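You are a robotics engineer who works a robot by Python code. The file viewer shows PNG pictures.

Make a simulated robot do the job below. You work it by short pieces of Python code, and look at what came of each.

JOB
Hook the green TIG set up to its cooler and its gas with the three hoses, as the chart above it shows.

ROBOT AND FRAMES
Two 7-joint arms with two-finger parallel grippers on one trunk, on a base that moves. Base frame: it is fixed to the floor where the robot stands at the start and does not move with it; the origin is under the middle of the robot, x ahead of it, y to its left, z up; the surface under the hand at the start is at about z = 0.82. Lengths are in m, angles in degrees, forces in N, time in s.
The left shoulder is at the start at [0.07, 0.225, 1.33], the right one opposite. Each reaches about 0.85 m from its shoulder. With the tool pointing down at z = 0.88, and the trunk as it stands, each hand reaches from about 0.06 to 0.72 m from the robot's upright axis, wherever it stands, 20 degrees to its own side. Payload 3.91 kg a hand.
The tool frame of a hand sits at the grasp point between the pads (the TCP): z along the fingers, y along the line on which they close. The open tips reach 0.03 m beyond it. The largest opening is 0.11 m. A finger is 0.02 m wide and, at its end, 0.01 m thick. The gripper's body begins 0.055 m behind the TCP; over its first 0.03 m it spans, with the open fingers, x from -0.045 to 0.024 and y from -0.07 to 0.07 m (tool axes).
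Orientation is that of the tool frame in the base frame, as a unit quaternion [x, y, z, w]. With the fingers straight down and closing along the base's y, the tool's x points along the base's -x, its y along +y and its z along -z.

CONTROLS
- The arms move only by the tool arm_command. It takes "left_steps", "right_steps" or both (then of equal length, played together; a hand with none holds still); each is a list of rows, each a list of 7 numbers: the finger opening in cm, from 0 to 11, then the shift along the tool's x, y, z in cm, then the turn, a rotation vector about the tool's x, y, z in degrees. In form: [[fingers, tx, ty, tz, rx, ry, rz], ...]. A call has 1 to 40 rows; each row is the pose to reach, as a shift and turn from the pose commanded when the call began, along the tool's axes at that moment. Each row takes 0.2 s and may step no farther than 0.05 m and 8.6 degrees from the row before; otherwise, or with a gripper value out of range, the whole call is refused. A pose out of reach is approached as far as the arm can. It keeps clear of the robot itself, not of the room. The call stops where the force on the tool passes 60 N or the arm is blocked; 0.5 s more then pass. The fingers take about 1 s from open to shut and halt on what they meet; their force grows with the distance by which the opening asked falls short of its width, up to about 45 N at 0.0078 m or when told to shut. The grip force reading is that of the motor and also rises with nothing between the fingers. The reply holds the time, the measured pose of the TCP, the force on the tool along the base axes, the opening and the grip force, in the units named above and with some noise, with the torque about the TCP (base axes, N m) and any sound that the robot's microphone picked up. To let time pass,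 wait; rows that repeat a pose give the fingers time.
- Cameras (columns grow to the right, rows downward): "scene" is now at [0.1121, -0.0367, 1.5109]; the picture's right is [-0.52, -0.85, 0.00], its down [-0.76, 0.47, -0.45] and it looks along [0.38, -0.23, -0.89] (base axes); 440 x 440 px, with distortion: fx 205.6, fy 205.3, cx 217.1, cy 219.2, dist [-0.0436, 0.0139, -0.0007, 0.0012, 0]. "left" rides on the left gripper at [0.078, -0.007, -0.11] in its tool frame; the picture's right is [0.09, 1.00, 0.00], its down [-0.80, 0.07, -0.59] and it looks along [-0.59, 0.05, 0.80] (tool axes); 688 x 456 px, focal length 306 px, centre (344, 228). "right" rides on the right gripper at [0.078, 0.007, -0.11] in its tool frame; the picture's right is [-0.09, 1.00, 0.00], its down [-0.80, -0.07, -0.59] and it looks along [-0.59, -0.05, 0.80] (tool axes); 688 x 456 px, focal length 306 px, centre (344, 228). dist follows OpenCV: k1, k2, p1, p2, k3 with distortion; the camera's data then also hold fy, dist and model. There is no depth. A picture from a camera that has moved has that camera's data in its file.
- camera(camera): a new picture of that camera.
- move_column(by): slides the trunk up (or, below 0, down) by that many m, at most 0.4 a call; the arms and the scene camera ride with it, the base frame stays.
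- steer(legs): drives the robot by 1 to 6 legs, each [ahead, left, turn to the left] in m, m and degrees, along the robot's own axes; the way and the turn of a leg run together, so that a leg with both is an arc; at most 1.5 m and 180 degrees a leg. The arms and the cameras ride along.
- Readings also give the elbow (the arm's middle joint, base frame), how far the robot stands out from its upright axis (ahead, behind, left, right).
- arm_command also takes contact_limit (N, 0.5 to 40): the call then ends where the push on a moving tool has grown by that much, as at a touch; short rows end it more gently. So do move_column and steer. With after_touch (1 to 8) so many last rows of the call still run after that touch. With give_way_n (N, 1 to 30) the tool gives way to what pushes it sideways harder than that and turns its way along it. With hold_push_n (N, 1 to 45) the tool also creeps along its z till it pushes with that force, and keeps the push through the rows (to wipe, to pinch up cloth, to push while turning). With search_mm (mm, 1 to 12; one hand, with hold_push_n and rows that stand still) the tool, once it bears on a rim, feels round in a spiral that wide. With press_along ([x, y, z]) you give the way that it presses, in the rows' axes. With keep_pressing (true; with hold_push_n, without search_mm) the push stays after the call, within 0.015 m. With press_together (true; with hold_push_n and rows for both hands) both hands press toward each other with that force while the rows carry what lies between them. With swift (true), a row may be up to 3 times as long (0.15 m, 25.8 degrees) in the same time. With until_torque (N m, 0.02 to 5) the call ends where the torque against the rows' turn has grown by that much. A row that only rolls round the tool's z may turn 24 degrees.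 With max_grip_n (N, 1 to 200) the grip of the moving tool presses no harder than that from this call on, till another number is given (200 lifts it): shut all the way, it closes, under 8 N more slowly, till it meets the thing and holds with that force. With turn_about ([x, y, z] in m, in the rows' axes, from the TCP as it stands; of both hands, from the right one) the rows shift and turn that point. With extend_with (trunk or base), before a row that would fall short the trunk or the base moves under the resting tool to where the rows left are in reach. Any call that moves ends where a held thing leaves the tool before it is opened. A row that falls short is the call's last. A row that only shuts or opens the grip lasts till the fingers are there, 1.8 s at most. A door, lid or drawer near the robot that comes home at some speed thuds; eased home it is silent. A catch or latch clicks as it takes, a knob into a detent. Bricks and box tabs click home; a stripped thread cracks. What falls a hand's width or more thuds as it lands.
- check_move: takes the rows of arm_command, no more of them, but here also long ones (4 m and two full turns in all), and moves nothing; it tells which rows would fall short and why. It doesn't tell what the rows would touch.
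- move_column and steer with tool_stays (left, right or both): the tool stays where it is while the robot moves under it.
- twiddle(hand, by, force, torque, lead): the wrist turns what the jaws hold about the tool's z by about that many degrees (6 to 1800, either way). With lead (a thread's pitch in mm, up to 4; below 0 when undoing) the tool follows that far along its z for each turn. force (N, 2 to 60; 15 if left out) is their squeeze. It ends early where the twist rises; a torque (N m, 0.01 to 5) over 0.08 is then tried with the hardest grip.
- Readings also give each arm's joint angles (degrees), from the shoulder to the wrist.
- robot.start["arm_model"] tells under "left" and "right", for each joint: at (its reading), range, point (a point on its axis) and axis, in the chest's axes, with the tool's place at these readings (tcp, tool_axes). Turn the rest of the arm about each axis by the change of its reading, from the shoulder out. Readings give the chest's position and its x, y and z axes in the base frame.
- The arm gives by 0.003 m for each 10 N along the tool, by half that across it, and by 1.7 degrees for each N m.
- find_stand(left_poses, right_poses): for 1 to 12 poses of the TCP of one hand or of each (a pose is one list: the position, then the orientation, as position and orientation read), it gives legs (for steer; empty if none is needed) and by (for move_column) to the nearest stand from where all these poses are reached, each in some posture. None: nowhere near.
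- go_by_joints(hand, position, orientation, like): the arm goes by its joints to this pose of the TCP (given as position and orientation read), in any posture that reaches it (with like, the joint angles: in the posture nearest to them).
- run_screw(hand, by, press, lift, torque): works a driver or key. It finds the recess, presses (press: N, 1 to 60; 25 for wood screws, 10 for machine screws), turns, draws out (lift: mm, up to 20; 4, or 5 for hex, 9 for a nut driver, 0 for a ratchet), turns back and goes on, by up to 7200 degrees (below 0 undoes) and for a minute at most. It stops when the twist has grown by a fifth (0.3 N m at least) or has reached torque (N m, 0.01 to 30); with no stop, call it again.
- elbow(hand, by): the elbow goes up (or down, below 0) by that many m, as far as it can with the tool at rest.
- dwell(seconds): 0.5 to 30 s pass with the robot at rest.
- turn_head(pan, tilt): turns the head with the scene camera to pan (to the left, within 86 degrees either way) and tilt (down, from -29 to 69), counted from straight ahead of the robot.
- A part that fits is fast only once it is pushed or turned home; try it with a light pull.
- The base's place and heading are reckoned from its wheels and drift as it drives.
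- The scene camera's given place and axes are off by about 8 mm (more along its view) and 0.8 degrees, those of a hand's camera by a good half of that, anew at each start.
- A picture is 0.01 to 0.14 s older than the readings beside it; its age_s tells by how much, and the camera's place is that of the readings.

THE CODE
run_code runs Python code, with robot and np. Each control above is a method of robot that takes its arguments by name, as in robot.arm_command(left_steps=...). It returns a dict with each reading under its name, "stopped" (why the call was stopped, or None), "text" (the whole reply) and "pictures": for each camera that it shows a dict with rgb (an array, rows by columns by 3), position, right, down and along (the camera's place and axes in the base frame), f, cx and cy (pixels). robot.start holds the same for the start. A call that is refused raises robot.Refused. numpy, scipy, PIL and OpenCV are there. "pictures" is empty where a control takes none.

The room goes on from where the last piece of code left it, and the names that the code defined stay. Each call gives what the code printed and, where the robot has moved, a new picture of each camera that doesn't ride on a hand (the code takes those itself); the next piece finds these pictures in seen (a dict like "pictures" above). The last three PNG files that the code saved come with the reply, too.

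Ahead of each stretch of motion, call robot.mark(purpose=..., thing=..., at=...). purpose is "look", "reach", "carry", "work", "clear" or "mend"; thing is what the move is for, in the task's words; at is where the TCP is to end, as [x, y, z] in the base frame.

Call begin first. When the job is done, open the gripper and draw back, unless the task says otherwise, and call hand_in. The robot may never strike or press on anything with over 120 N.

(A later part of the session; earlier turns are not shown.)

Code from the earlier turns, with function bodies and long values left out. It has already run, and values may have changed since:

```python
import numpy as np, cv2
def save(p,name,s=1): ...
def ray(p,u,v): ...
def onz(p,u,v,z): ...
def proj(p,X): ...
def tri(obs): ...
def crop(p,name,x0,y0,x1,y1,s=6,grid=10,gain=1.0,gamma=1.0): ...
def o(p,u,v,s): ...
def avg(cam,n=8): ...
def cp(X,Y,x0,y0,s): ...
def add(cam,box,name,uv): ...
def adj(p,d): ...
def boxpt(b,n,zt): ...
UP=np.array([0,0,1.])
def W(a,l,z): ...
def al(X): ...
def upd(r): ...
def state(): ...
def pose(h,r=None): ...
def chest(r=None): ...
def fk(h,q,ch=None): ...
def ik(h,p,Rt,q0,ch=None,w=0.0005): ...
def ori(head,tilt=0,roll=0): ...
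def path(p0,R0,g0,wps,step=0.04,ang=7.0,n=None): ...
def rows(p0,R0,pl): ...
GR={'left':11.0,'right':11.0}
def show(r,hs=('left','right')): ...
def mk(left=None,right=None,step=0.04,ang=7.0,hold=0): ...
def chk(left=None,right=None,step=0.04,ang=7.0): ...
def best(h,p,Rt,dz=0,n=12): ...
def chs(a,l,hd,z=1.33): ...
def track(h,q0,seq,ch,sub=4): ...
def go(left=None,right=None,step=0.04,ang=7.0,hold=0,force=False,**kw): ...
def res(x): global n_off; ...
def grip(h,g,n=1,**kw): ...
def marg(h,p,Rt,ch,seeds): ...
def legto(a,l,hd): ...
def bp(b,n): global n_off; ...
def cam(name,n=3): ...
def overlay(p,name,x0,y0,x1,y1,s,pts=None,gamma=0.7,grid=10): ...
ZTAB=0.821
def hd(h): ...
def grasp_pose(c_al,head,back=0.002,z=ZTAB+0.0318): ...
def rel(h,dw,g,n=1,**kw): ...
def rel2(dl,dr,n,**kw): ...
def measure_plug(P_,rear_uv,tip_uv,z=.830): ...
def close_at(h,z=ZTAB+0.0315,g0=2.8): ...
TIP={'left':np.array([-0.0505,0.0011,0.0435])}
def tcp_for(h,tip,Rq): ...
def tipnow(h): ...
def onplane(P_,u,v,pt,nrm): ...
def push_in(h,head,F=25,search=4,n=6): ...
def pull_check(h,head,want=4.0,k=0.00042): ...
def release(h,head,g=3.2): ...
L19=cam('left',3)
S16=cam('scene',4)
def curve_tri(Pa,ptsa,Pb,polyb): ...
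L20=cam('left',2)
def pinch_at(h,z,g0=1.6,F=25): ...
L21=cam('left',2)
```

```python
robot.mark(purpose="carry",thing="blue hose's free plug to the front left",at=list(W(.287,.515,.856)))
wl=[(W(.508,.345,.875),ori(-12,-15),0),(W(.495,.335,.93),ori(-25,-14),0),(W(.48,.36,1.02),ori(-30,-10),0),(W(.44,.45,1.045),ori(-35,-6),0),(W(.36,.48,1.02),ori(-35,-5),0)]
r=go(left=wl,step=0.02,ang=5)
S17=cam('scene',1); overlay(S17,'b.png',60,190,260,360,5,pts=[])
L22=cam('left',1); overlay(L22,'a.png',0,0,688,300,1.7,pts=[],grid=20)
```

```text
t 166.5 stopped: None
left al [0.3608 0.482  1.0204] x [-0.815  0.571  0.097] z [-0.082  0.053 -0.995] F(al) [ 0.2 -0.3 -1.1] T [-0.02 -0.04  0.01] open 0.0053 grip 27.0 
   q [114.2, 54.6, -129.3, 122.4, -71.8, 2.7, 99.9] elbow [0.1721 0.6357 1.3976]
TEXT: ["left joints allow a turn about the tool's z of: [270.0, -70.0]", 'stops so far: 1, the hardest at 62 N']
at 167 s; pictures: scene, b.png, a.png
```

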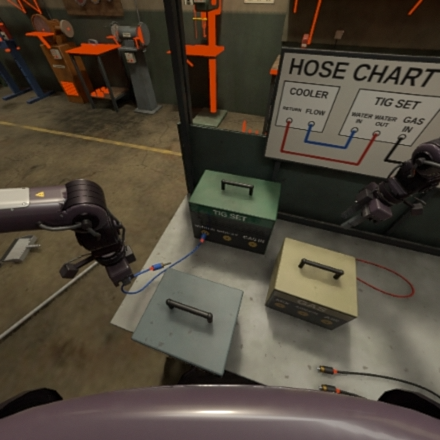

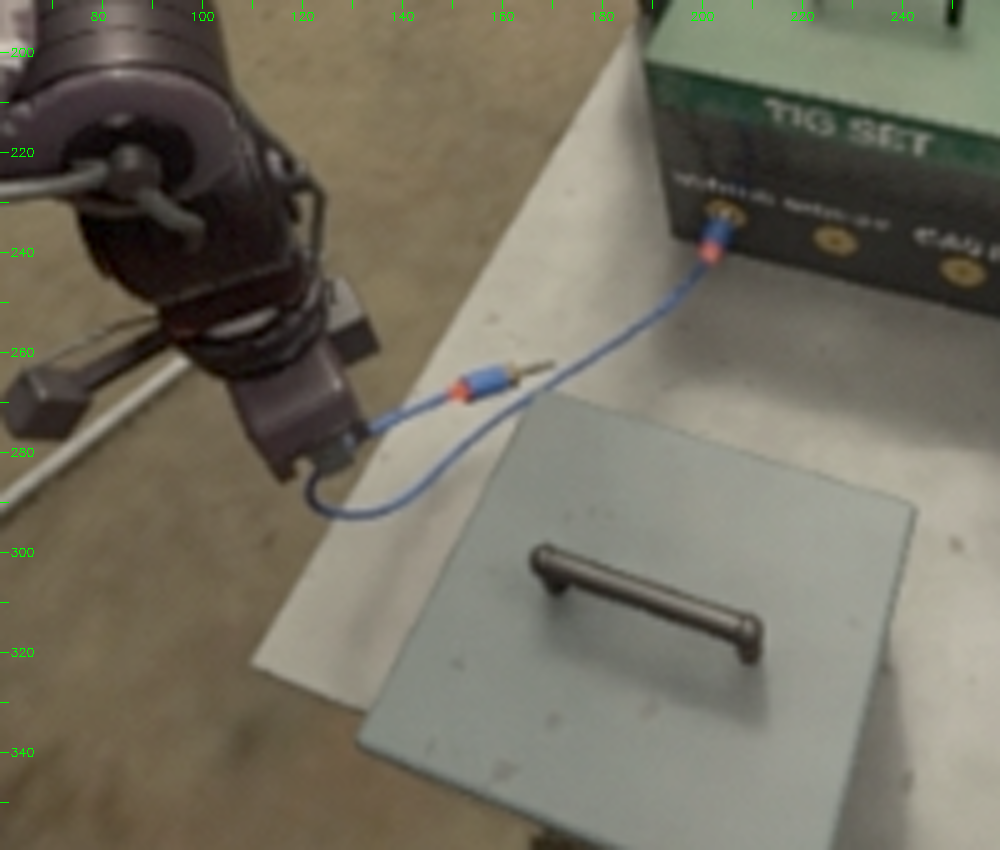

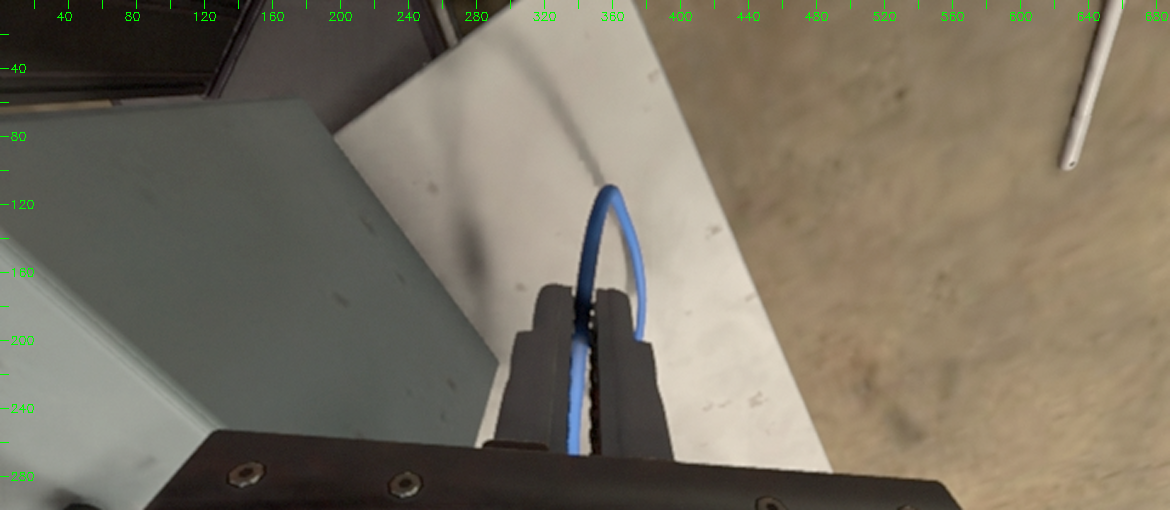

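```python
wl=[(W(.325,.505,.97),ori(-52,-6),0),(W(.308,.522,.90),ori(-55,-8),0),(W(.308,.523,.858),ori(-52,-10),0)]
r=go(left=wl,step=0.018,ang=5)
S18=cam('scene',1); overlay(S18,'b.png',60,190,260,360,5,pts=[])
L23=cam('left',1); overlay(L23,'a.png',0,0,688,300,1.7,pts=[],grid=20)
```

```text
t 170.5 stopped: None
left al [0.3091 0.5208 0.8564] x [-0.611  0.774  0.165] z [-0.102  0.13  -0.986] F(al) [ 0.3  0.6 -0.6] T [ 0.02 -0.02 -0.03] open 0.0053 grip 27.4 
   q [80.4, 58.1, -123.7, 108.3, -60.0, -20.8, 68.7] elbow [0.1638 0.6399 1.2926]
TEXT: ["left joints allow a turn about the tool's z of: [240.0, -110.0]", 'stops so far: 1, the hardest at 62 N']
at 171 s; pictures: scene, b.png, a.png
```

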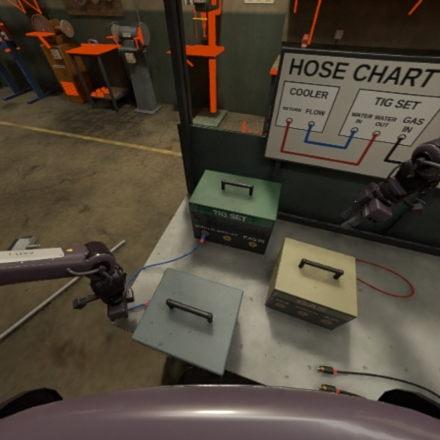

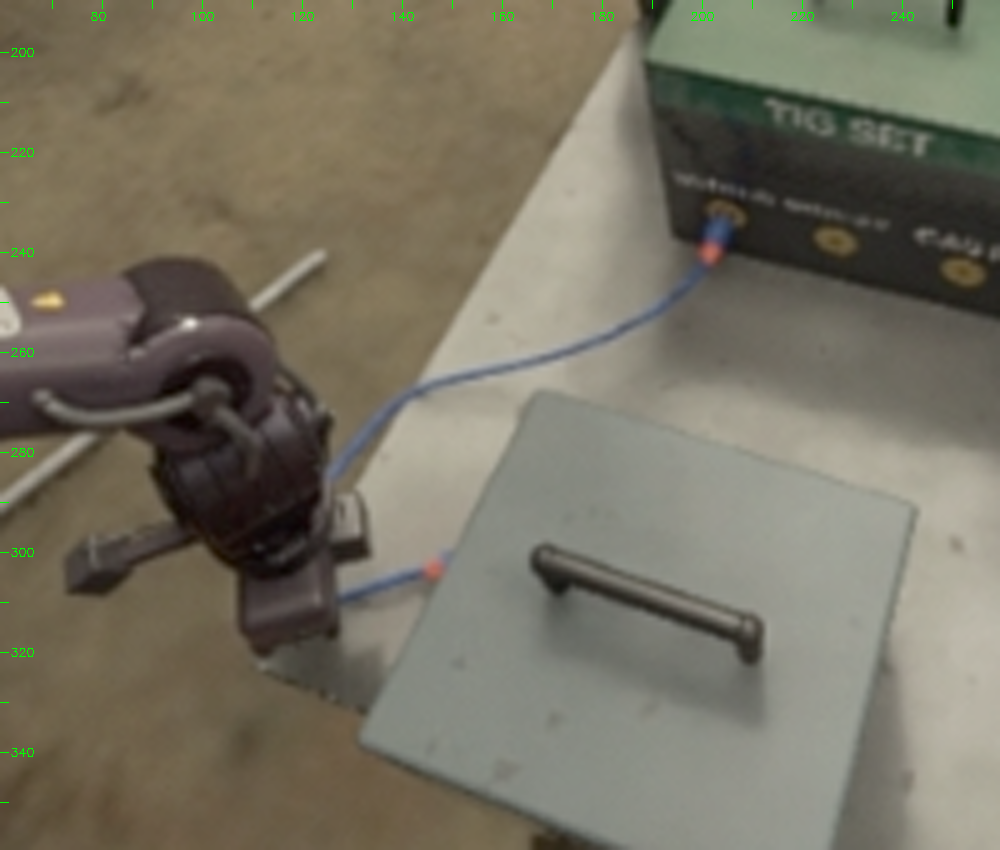

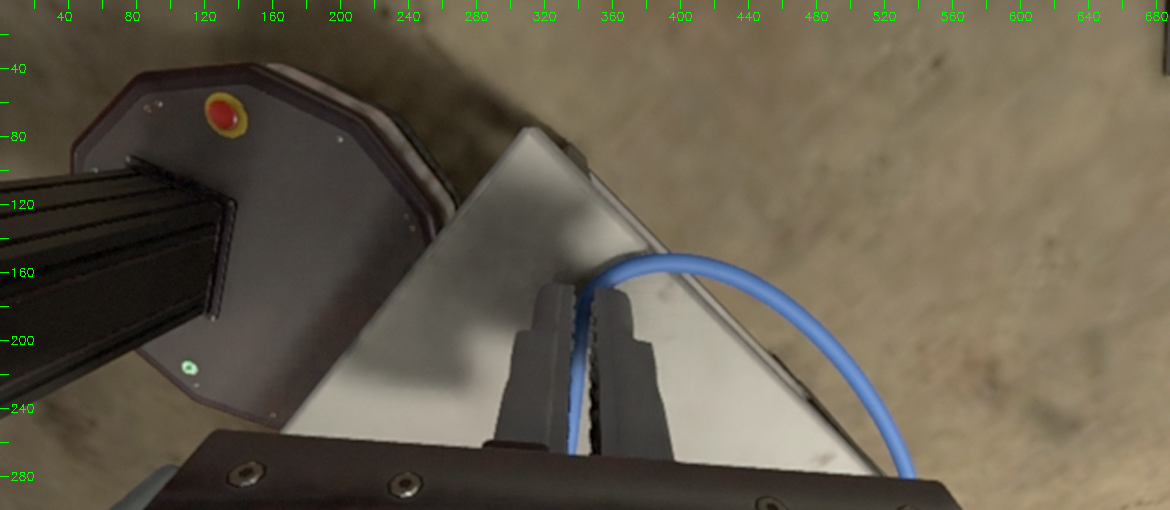

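```python
robot.mark(purpose="clear",thing="blue hose",at=list(W(.31,.52,1.0)))
r=upd(robot.arm_command(left_steps=[[0.9,0,0,0,0,0,0],[2.2,0,0,0,0,0,0]])); GR['left']=2.2
gpR,RgR=grasp_pose((.7503,-.0377),88.6); preR=gpR-0.06*RgR.apply([0,0,1]); print(al(preR))
robot.mark(purpose="reach",thing="red hose plug",at=list(gpR))
wl=[(W(.305,.525,.92),ori(-52,-5),2.4),(W(.30,.53,.99),ori(-55,12),3.0)]
wr=[(W(.748,-.085,.99),ori(89,22),3.2),(preR,RgR,3.2)]
r=go(left=wl,right=wr,step=0.025)
L24=cam('left',2); overlay(L24,'a.png',0,0,688,300,1.7,pts=[],grid=20)
R6=cam('right',3); overlay(R6,'b.png',170,0,520,280,3.2,pts=[],grid=10)
```

```text
[ 0.7495 -0.0715  0.9084]
t 174.6 stopped: None
left al [0.2982 0.5315 0.9896] x [-0.564  0.799 -0.211] z [ 0.121 -0.173 -0.977] F(al) [ 0.7  0.2 -0.3] T [ 0.02 -0.02  0.03] open 0.0299 grip 0.0 
   q [93.9, 91.9, -112.7, 126.0, -65.3, -3.0, 48.2] elbow [-0.0015  0.6464  1.3265]
right al [ 0.7484 -0.0729  0.9083] x [-0.019 -0.928 -0.372] z [ 0.007  0.371 -0.928] F(al) [-0.5  0.  -0.1] T [ 0.    0.   -0.04] open 0.0321 grip 0.1 
   q [84.1, 49.7, -120.9, 58.0, -43.0, 32.3, 38.7] elbow [ 0.4847 -0.2162  1.3007]
TEXT: ["left joints allow a turn about the tool's z of: [220.0, -120.0]", "right joints allow a turn about the tool's z of: [160.0, -230.0]", 'stops so far: 1, the hardest at 62 N']
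at 175 s; pictures: scene, a.png, b.png
```

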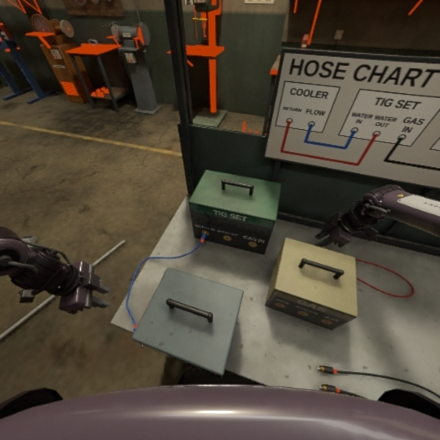

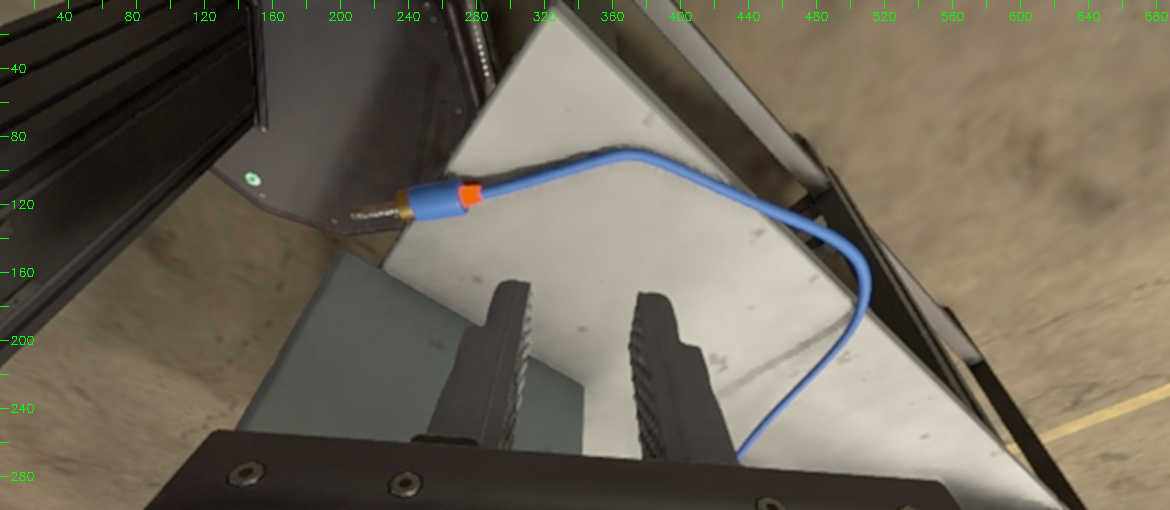

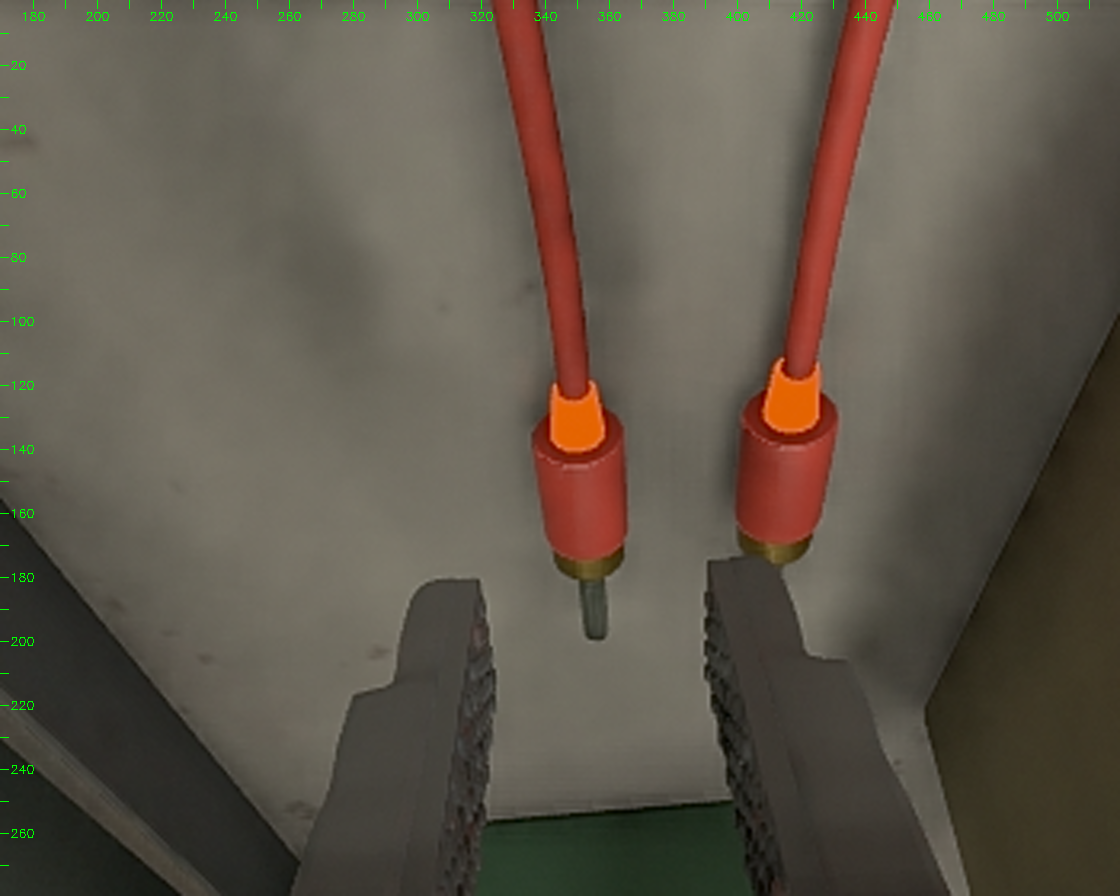

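```python
overlay(L24,'a.png',190,80,310,160,9,pts=[],grid=5)
rb,hb=measure_plug(L24,cp(461,198,0,0,1.7),cp(352,216,0,0,1.7))
print('edge',[al(onz(L24,*cp(X,Y,0,0,1.7),.821)) for X,Y in [(448,170),(385,266),(553,2)]])
rear,head=measure_plug(R6,cp(577,438,170,0,3.2),cp(596,635,170,0,3.2))
measure_plug(R6,cp(789,418,170,0,3.2),cp(775,545,170,0,3.2))
p,Rq=pose('right'); print('finger mid (y=0 check)',proj(R6,[p+Rq.apply([0.01,0.016,0.03]),p+Rq.apply([0.01,-0.016,0.03])]),cp(708,562,170,0,3.2),cp(480,580,170,0,3.2))
print('gas back',[al(onz(R6,*cp(X,Y,170,0,3.2),.821)) for X,Y in [(925,708),(1115,325)]])
```

```text
rear [0.2731 0.4563 0.83  ] tip [0.2332 0.4081 0.83  ] len 0.0625 head -129.6
edge [array([0.2612, 0.4602, 0.821 ]), array([0.2615, 0.381 , 0.821 ]), array([0.2593, 0.5529, 0.821 ])]
rear [ 0.7492 -0.0518  0.83  ] tip [0.7506 0.0104 0.83  ] len 0.0622 head 88.7
rear [ 0.7092 -0.0512  0.83  ] tip [ 0.7093 -0.0161  0.83  ] len 0.0351 head 89.9
finger mid (y=0 check) [[384.6014 170.1768]
 [317.7325 175.6308]] (390.90625, 175.28125) (319.65625, 180.90625)
gas back [array([0.658 , 0.0715, 0.821 ]), array([ 0.6496, -0.0568,  0.821 ])]
at 175 s; pictures: a.png
```

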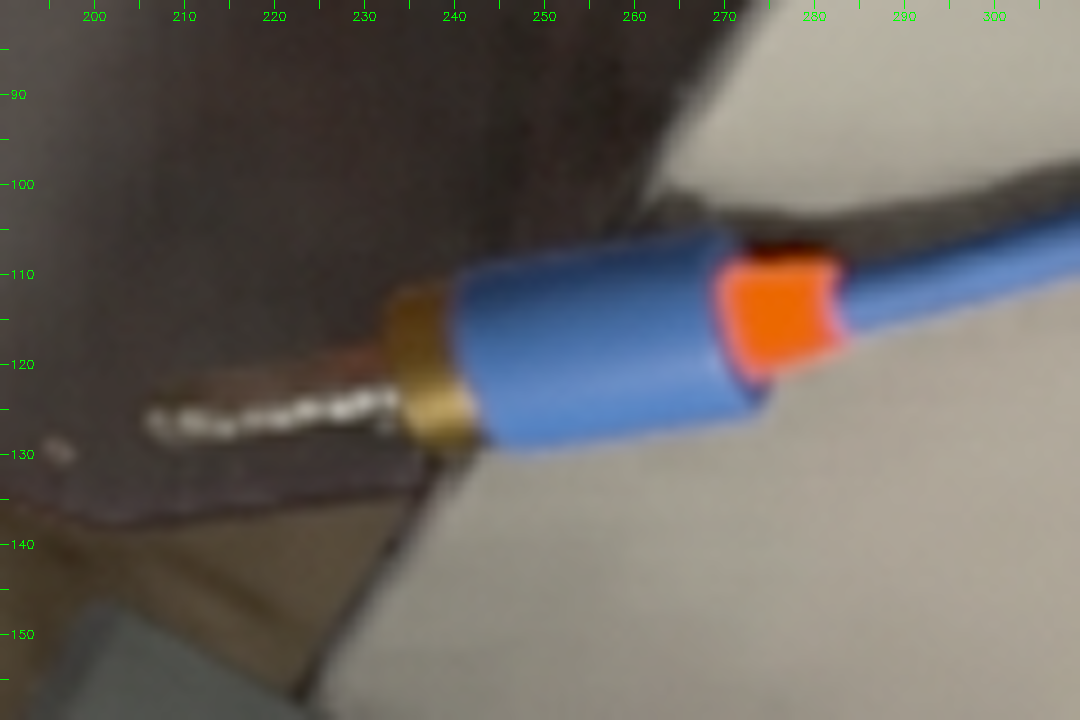

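```python
cen=al(rear+hd(head)*0.014)+[0.002,0,0]; gpR,RgR=grasp_pose(cen,head,back=0.0,z=ZTAB+0.0325); print(al(gpR))
r=go(right=[(gpR,RgR,3.0)],step=0.02)
r=close_at('right',g0=2.7)
R7=cam('right',3); overlay(R7,'a.png',280,120,430,290,6,pts=[],grid=10); PG=pose('right')
```

```text
[ 0.7513 -0.0471  0.8535]
t 176.7 stopped: None
right al [ 0.7517 -0.0468  0.8535] x [-0.025 -0.926 -0.376] z [ 0.009  0.376 -0.927] F(al) [-0.6 -0.2 -0.4] T [ 0.01 -0.01  0.03] open 0.0445 grip 0.1 
   q [74.9, 41.6, -118.9, 47.8, -37.6, 33.4, 40.5] elbow [ 0.4941 -0.1811  1.2596]
TEXT: ["right joints allow a turn about the tool's z of: [180.0, -230.0]", 'stops so far: 1, the hardest at 62 N']
t 177.6 stopped: None
right al [ 0.7522 -0.0464  0.8523] x [-0.028 -0.926 -0.375] z [ 0.007  0.375 -0.927] F(al) [-0.5 -0.1  1.7] T [ 0.03  0.01 -0.01] open 0.0163 grip 44.7 
   q [74.8, 41.3, -119.0, 47.2, -37.6, 33.7, 40.5] elbow [ 0.4916 -0.1784  1.2621]
TEXT: ["right joints allow a turn about the tool's z of: [180.0, -230.0]", 'stops so far: 1, the hardest at 62 N']
at 178 s; pictures: scene, a.png
```

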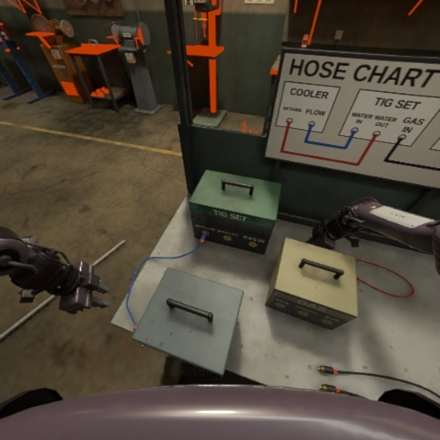

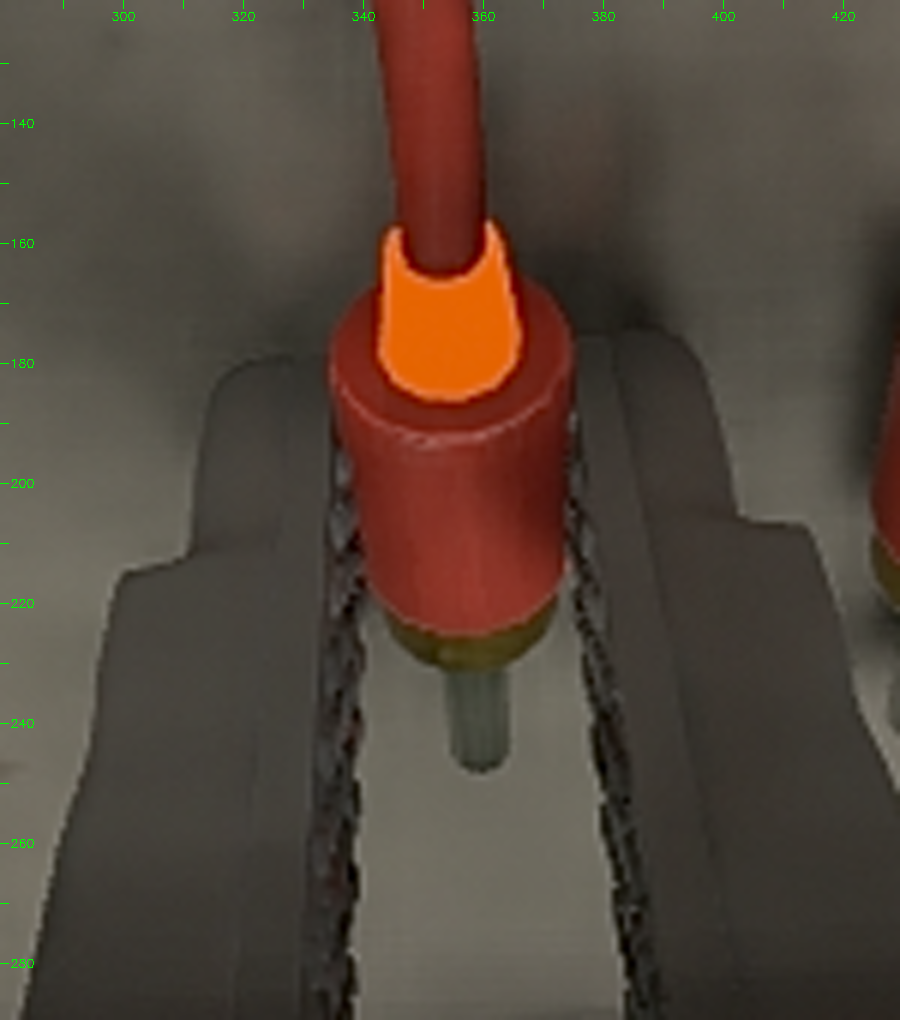

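```python
p,Rq=PG
tipw=onz(R7,359.3,245.2,.830); rearw=onz(R7,*cp(452,357,280,120,6),.830)
TIP['right']=Rq.inv().apply(tipw-p); print('tip tool',TIP['right'],'rear tool',Rq.inv().apply(rearw-p),np.linalg.norm(tipw-rearw))
Ri=ori(1.8,22); sock=W(.6630,.2700,.880)
robot.mark(purpose="carry",thing="red hose plug to WATER OUT",at=list(tcp_for('right',sock+0.028*hd(1.8),Ri)))
wr=[(W(.748,-.05,.93),ori(88,22),0),(W(.72,-.03,1.04),ori(82,22),0),(W(.645,.05,1.085),ori(62,22),0),(W(.59,.17,1.06),ori(28,22),0),(W(.587,.255,.975),ori(5,22),0),(tcp_for('right',sock-0.013*hd(1.8)+0.006*UP,Ri),Ri,0)]
print(al(wr[-1][0])); chk(right=wr,step=0.028,ang=5.5)
r=go(right=wr,step=0.028,ang=5.5)
R8=cam('right',4); overlay(R8,'a.png',300,170,420,290,8,pts=[tipnow('right'),sock],grid=5); print(al(tipnow('right')))
```

```text
tip tool [-0.046   0.0009  0.0427] rear tool [0.0121 0.0021 0.0192] 0.06264553411214076
[0.5914 0.2668 0.9083]
27 rows; every row is in reach
t 183.3 stopped: None
right al [0.5901 0.264  0.9086] x [-0.929 -0.045 -0.368] z [ 0.369 -0.001 -0.93 ] F(al) [-2.3 -9.2  6.3] T [-0.27  0.23  0.3 ] open 0.0163 grip 45.3 
   q [71.6, 10.4, -97.5, 75.8, -71.6, -36.5, 168.8] elbow [ 0.5023 -0.0177  1.2331]
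TEXT: ["right joints allow a turn about the tool's z of: [170.0, -360.0]", 'stops so far: 1, the hardest at 62 N']
[0.6485 0.267  0.8858]
at 184 s; pictures: scene, a.png
```

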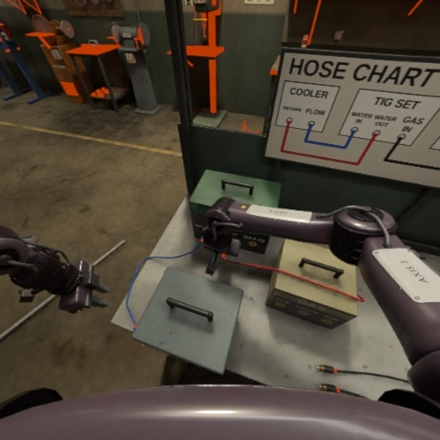

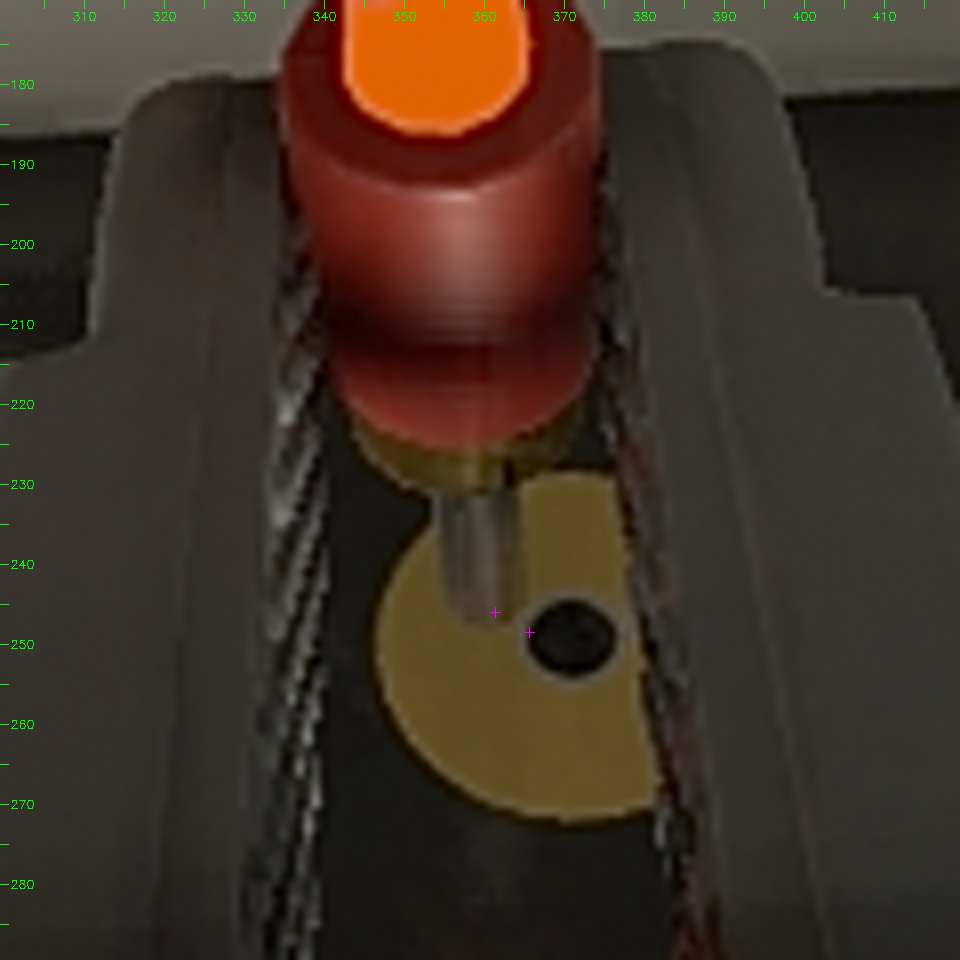

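```python
S19=cam('scene',8); overlay(S19,'b.png',190,200,430,370,4.6,pts=[])
overlay(S19,'a.png',290,240,400,340,9,pts=[],gamma=0.6)
overlay(R8,'c.png',0,0,688,320,1.7,pts=[],grid=20)
```

```text
at 184 s; pictures: b.png, a.png, c.png
```

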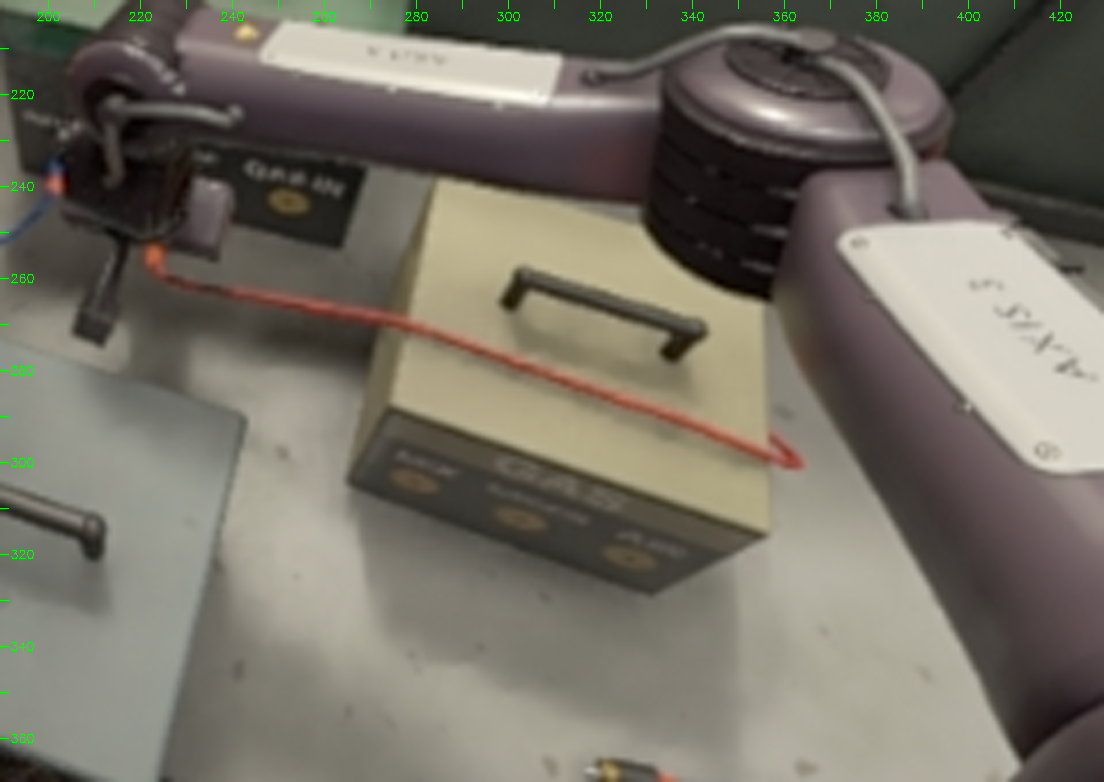

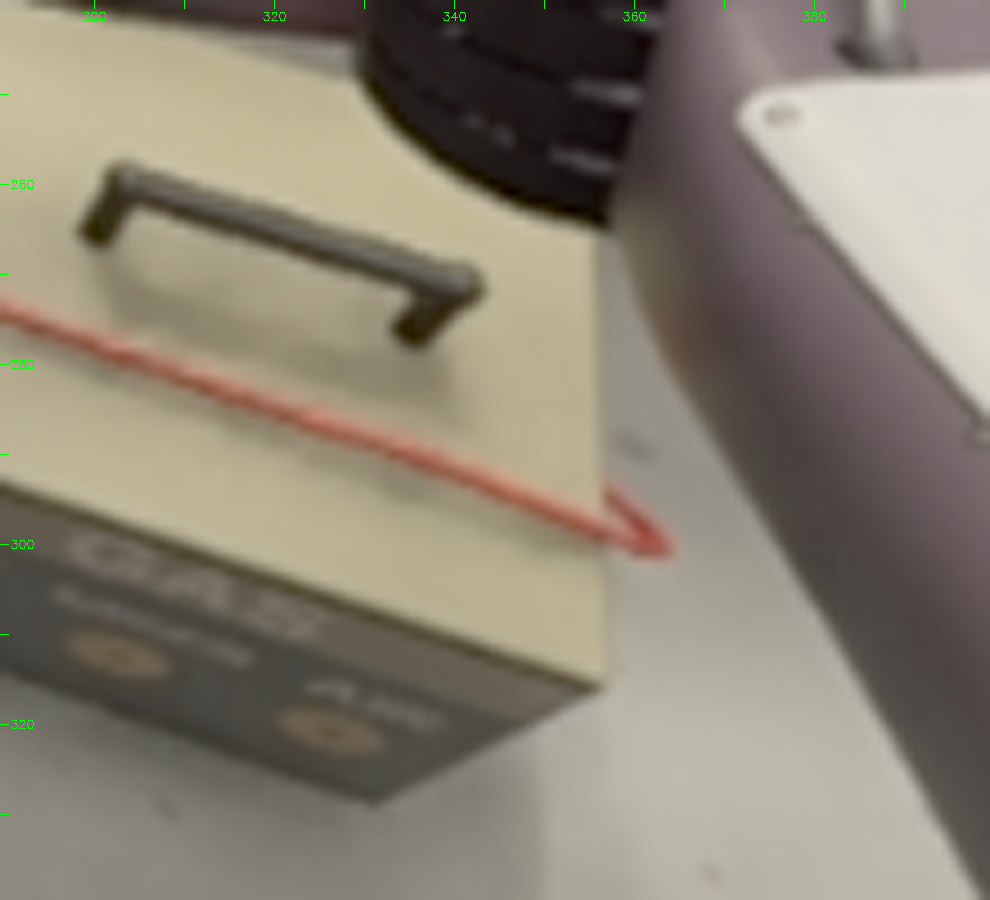

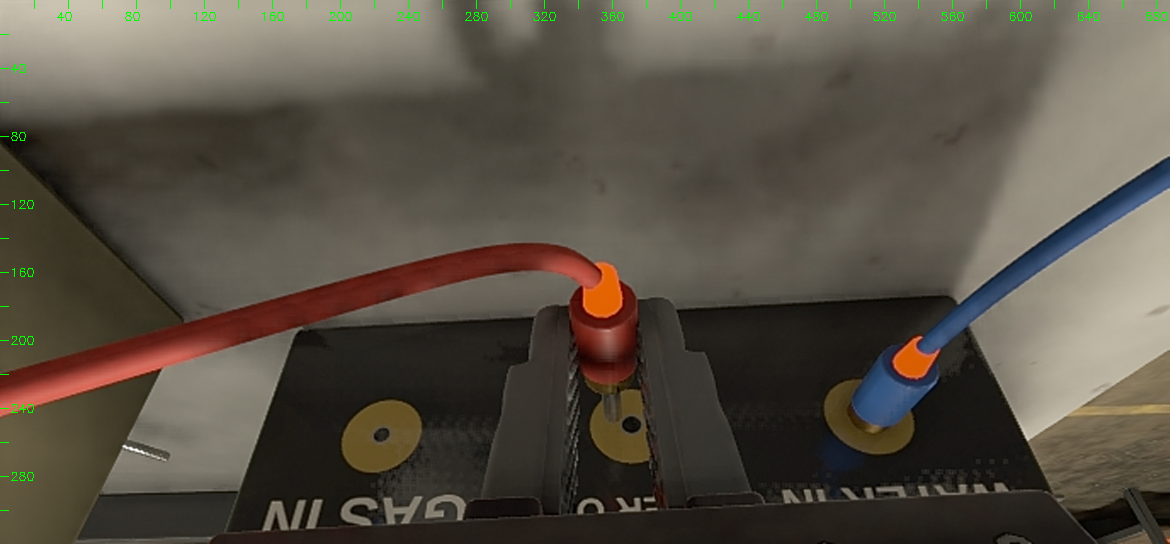

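```python
print([al(onz(R8,*cp(X,Y,0,0,1.7),z)) for X,Y in [(167,458),(125,446)] for z in (.83,)])
print('GAS IN',al(onplane(R8,*cp(382,435,0,0,1.7),W(.666,.17,.88),hd(1.8))),'WOUT',al(onplane(R8,370.8,249.5,W(.663,.27,.88),hd(1.8))),'WIN',al(onplane(R8,*cp(868,416,0,0,1.7),W(.660,.364,.88),hd(1.8))))
print('TIG foot',[al(onz(R8,*cp(X,Y,0,0,1.7),.821)) for X,Y in [(298,331),(952,296)]])
print('gas foot',[al(onz(R8,*cp(X,Y,0,0,1.7),.821)) for X,Y in [(185,319),(3,143)]])
```

```text
[array([ 0.791, -0.037,  0.83 ]), array([ 0.7712, -0.0503,  0.83  ])]
GAS IN [0.6659 0.1719 0.8811] WOUT [0.6629 0.2733 0.8809] WIN [0.66   0.3639 0.8815]
TIG foot [array([0.671 , 0.1162, 0.821 ]), array([0.6628, 0.4187, 0.821 ])]
gas foot [array([0.6592, 0.0683, 0.821 ]), array([0.5706, 0.0724, 0.821 ])]
at 184 s; pictures: none, as the robot has not moved
```

```python
robot.mark(purpose="mend",thing="red hose wrapped over the gas box",at=list(W(.70,.05,1.19)))
wr=[(W(.585,.235,.985),ori(14,22),0),(W(.605,.15,1.12),ori(55,22),0),(W(.70,.05,1.19),ori(105,22),0)]
r=go(right=wr,step=0.03,ang=6)
S20=cam('scene',1); overlay(S20,'b.png',220,170,440,370,5,pts=[])
R9=cam('right',1); overlay(R9,'c.png',0,0,688,320,1.7,pts=[],grid=20)
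```

```text
t 188.6 stopped: None
right al [0.6963 0.0453 1.188 ] x [ 0.237 -0.891 -0.388] z [-0.085  0.379 -0.922] F(al) [-0.5  0.1 -0.1] T [-0.   -0.02  0.02] open 0.0163 grip 44.9 
   q [118.7, 49.7, -115.2, 81.7, -74.4, 36.6, 38.8] elbow [ 0.4664 -0.2176  1.4267]
TEXT: ["right joints allow a turn about the tool's z of: [130.0, -220.0]", 'stops so far: 1, the hardest at 62 N']
at 189 s; pictures: scene, b.png, c.png
```

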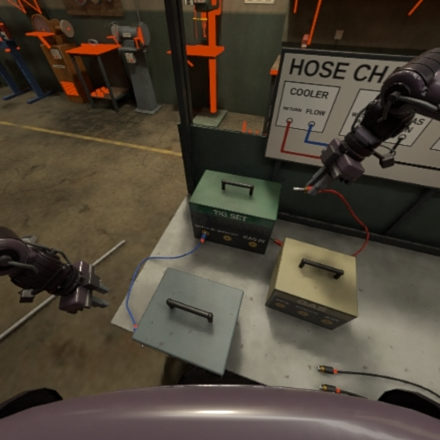

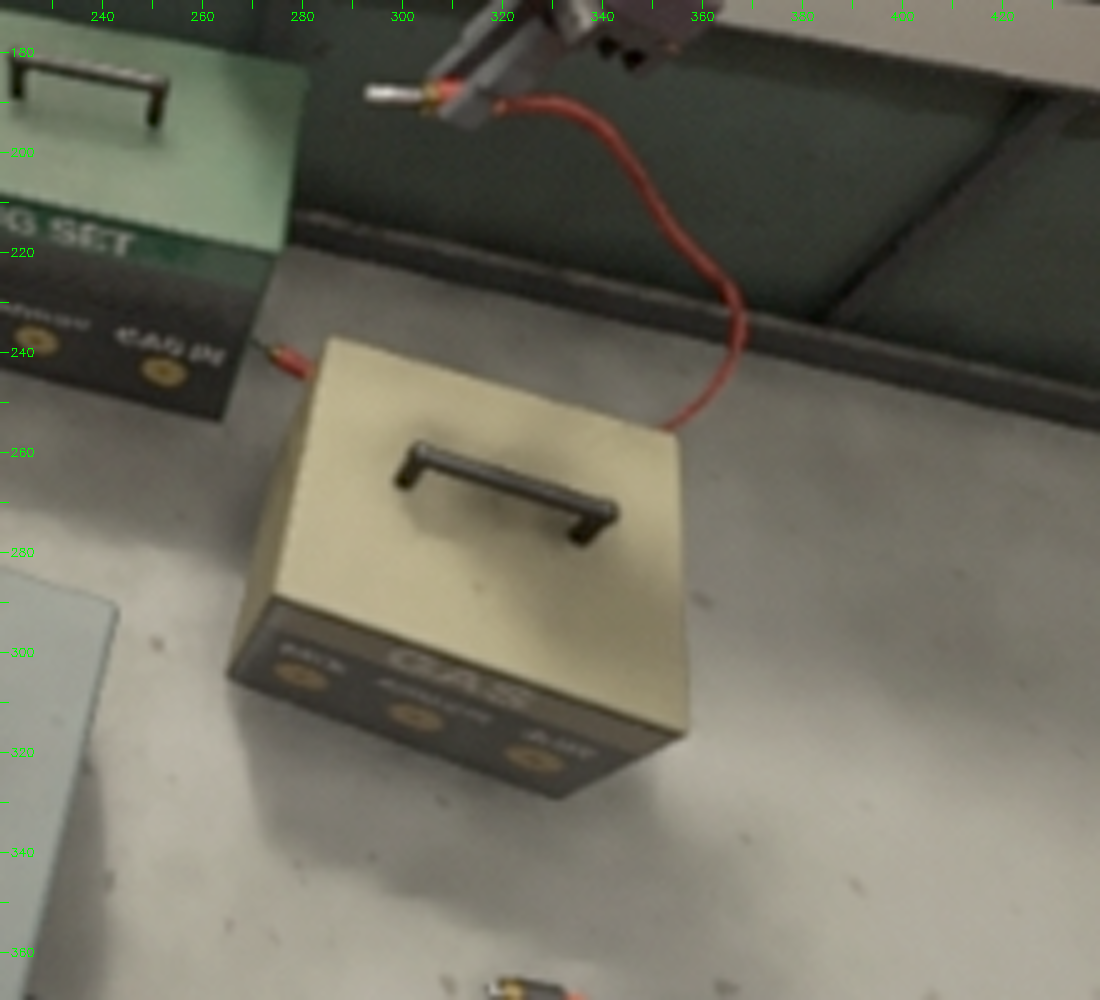

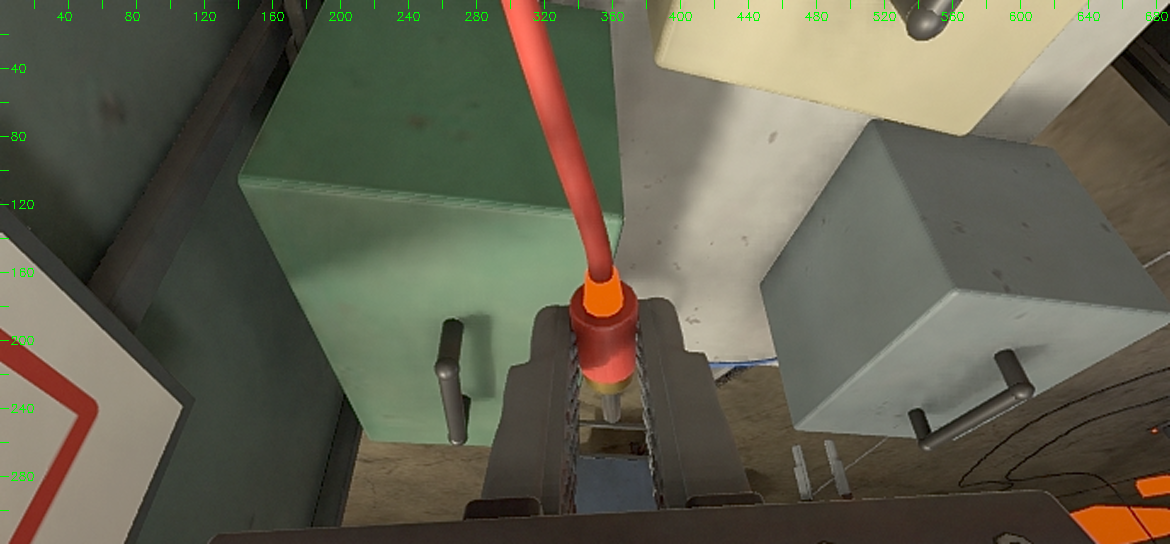

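```python
sock=W(.6629,.2733,.8809)
robot.mark(purpose="carry",thing="red hose plug to WATER OUT",at=list(tcp_for('right',sock+0.028*hd(1.8),Ri)))
wr=[(W(.685,.15,1.12),ori(108,22),0),(W(.61,.235,1.09),ori(105,22),0),(W(.572,.26,1.03),ori(98,22),0),(W(.572,.265,.94),ori(88,22),0),(W(.578,.268,.915),ori(45,22),0),(tcp_for('right',sock-0.011*hd(1.8)+0.004*UP,Ri),Ri,0)]
chk(right=wr,step=0.028,ang=6)
r=go(right=wr,step=0.028,ang=6)
R10=cam('right',4); overlay(R10,'a.png',300,170,420,290,8,pts=[tipnow('right'),sock],grid=5); print(al(tipnow('right')))
S21=cam('scene',2); overlay(S21,'b.png',190,190,430,370,4.6,pts=[])
```

```text
31 rows; every row is in reach
t 196.1 stopped: None
right al [0.5926 0.2721 0.9054] x [-0.927 -0.034 -0.374] z [ 0.374  0.011 -0.927] F(al) [1.  0.5 0.5] T [-0.01 -0.01  0.02] open 0.0163 grip 45.1 
   q [69.7, 10.1, -95.2, 74.1, -70.7, -38.4, 166.7] elbow [ 0.4997 -0.0164  1.2266]
TEXT: ["right joints allow a turn about the tool's z of: [170.0, -360.0]", 'stops so far: 1, the hardest at 62 N']
[0.6511 0.275  0.883 ]
at 197 s; pictures: scene, a.png, b.png
```

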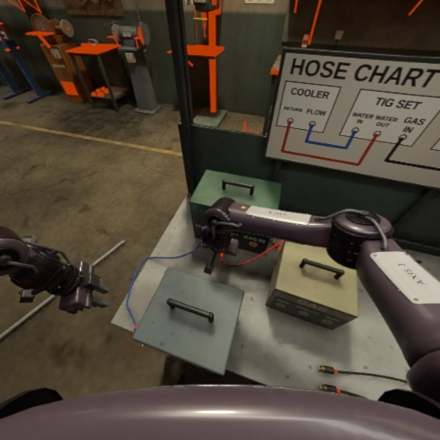

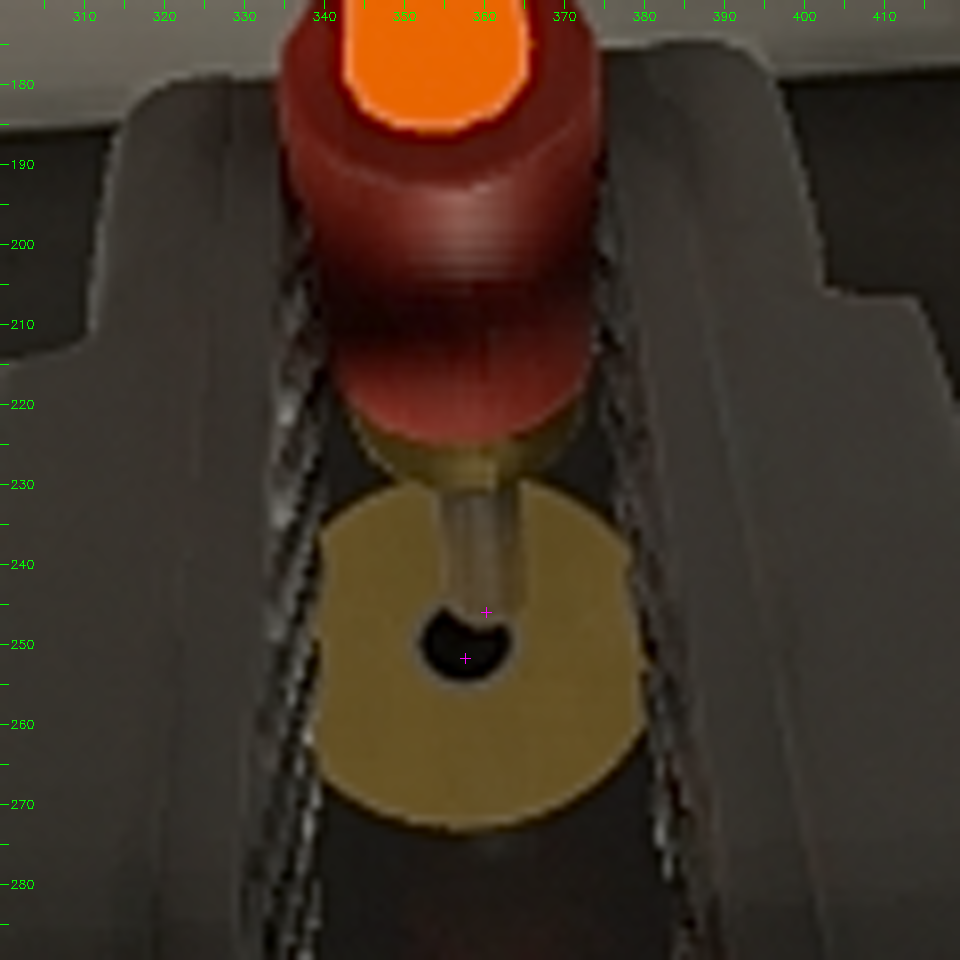

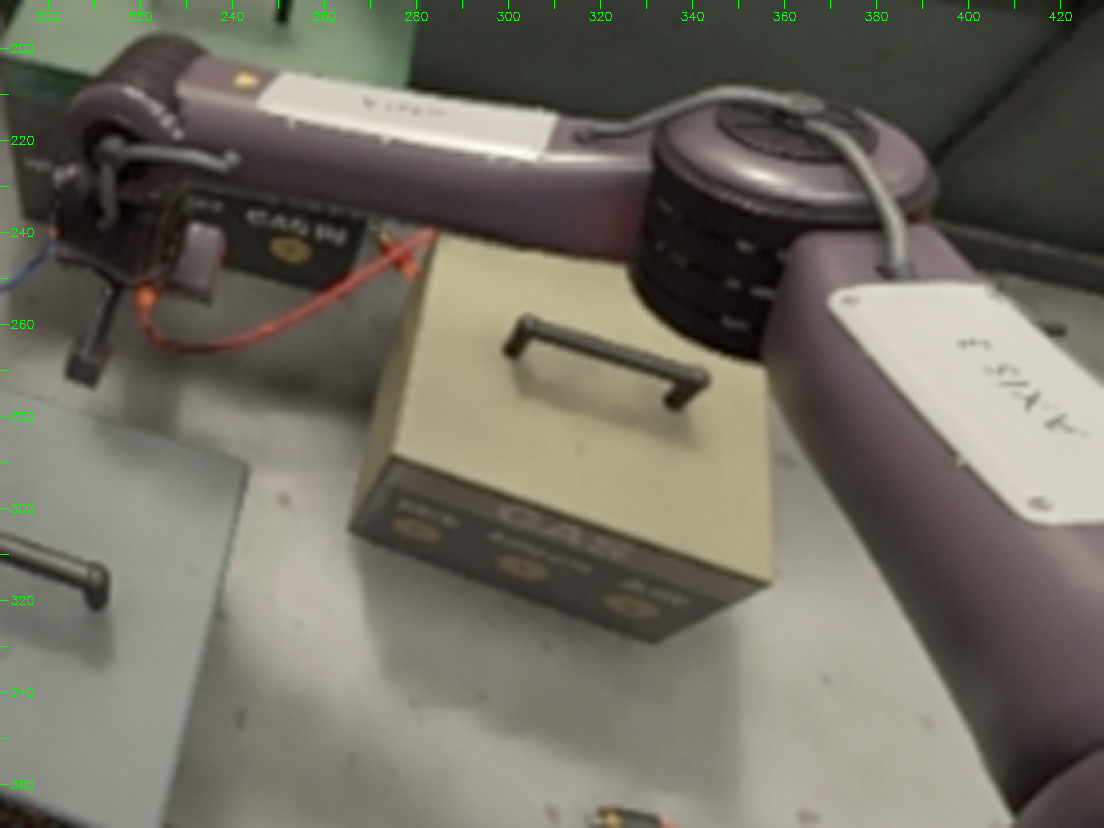

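```python
def align(h,P_,hole_uv,face_pt,head,stand=0.004):
    hole=onplane(P_,*hole_uv,face_pt,hd(head)); d=hole-stand*hd(head)-tipnow(h); print('hole',al(hole),'shift',al(d))
    rel(h,d,0,n=3); return hole
hole=align('right',R10,(357.7,250.2),sock,1.8)
robot.mark(purpose="work",thing="red hose plug into WATER OUT",at=list(pose('right')[0]+0.03*hd(1.8)))
r=push_in('right',1.8)
R11=cam('right',3); overlay(R11,'a.png',300,150,420,290,7,pts=[],grid=5)
```

```text
hole [0.6629 0.2733 0.8798] shift [ 0.0078 -0.0018 -0.0033]
t 197.5 stopped: None
right al [0.6007 0.2702 0.9035] x [-0.927 -0.034 -0.374] z [ 0.374  0.011 -0.927] F(al) [ 0.2 -0.2 -0.8] T [0.01 0.01 0.05] open 0.0163 grip 44.8 
   q [69.7, 10.3, -95.4, 72.9, -69.5, -37.9, 164.9] elbow [ 0.4961 -0.0187  1.227 ]
TEXT: ["right joints allow a turn about the tool's z of: [170.0, -360.0]", 'stops so far: 1, the hardest at 62 N']
t 202.2 stopped: stopped in row 6 (right hand): it sank and bears again, or is held from two sides; the commanded pose is now the measured one
right al [0.634  0.2724 0.9053] x [-0.941 -0.029 -0.337] z [ 0.337 -0.002 -0.941] F(al) [-5.3 -1.   1.5] T [-0.06 -0.17 -0.08] open 0.0163 grip 44.4 
   q [70.5, 8.5, -93.6, 64.0, -68.2, -33.3, 157.8] elbow [ 0.4978 -0.0086  1.231 ]
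TEXT: ["right joints allow a turn about the tool's z of: [160.0, -360.0]", 'the right tool went since the first touch: [0.0181, -0.0052, 0.0014]', 'heard: snap', 'stops so far: 1, the hardest at 62 N', 'stopped in row 6 (right hand): it sank and bears again, or is held from two sides; the commanded pose is now the measured one']
tip [0.6916 0.2746 0.8806] moved [ 0.0324  0.0015 -0.0005]
at 202 s; pictures: scene, a.png
```

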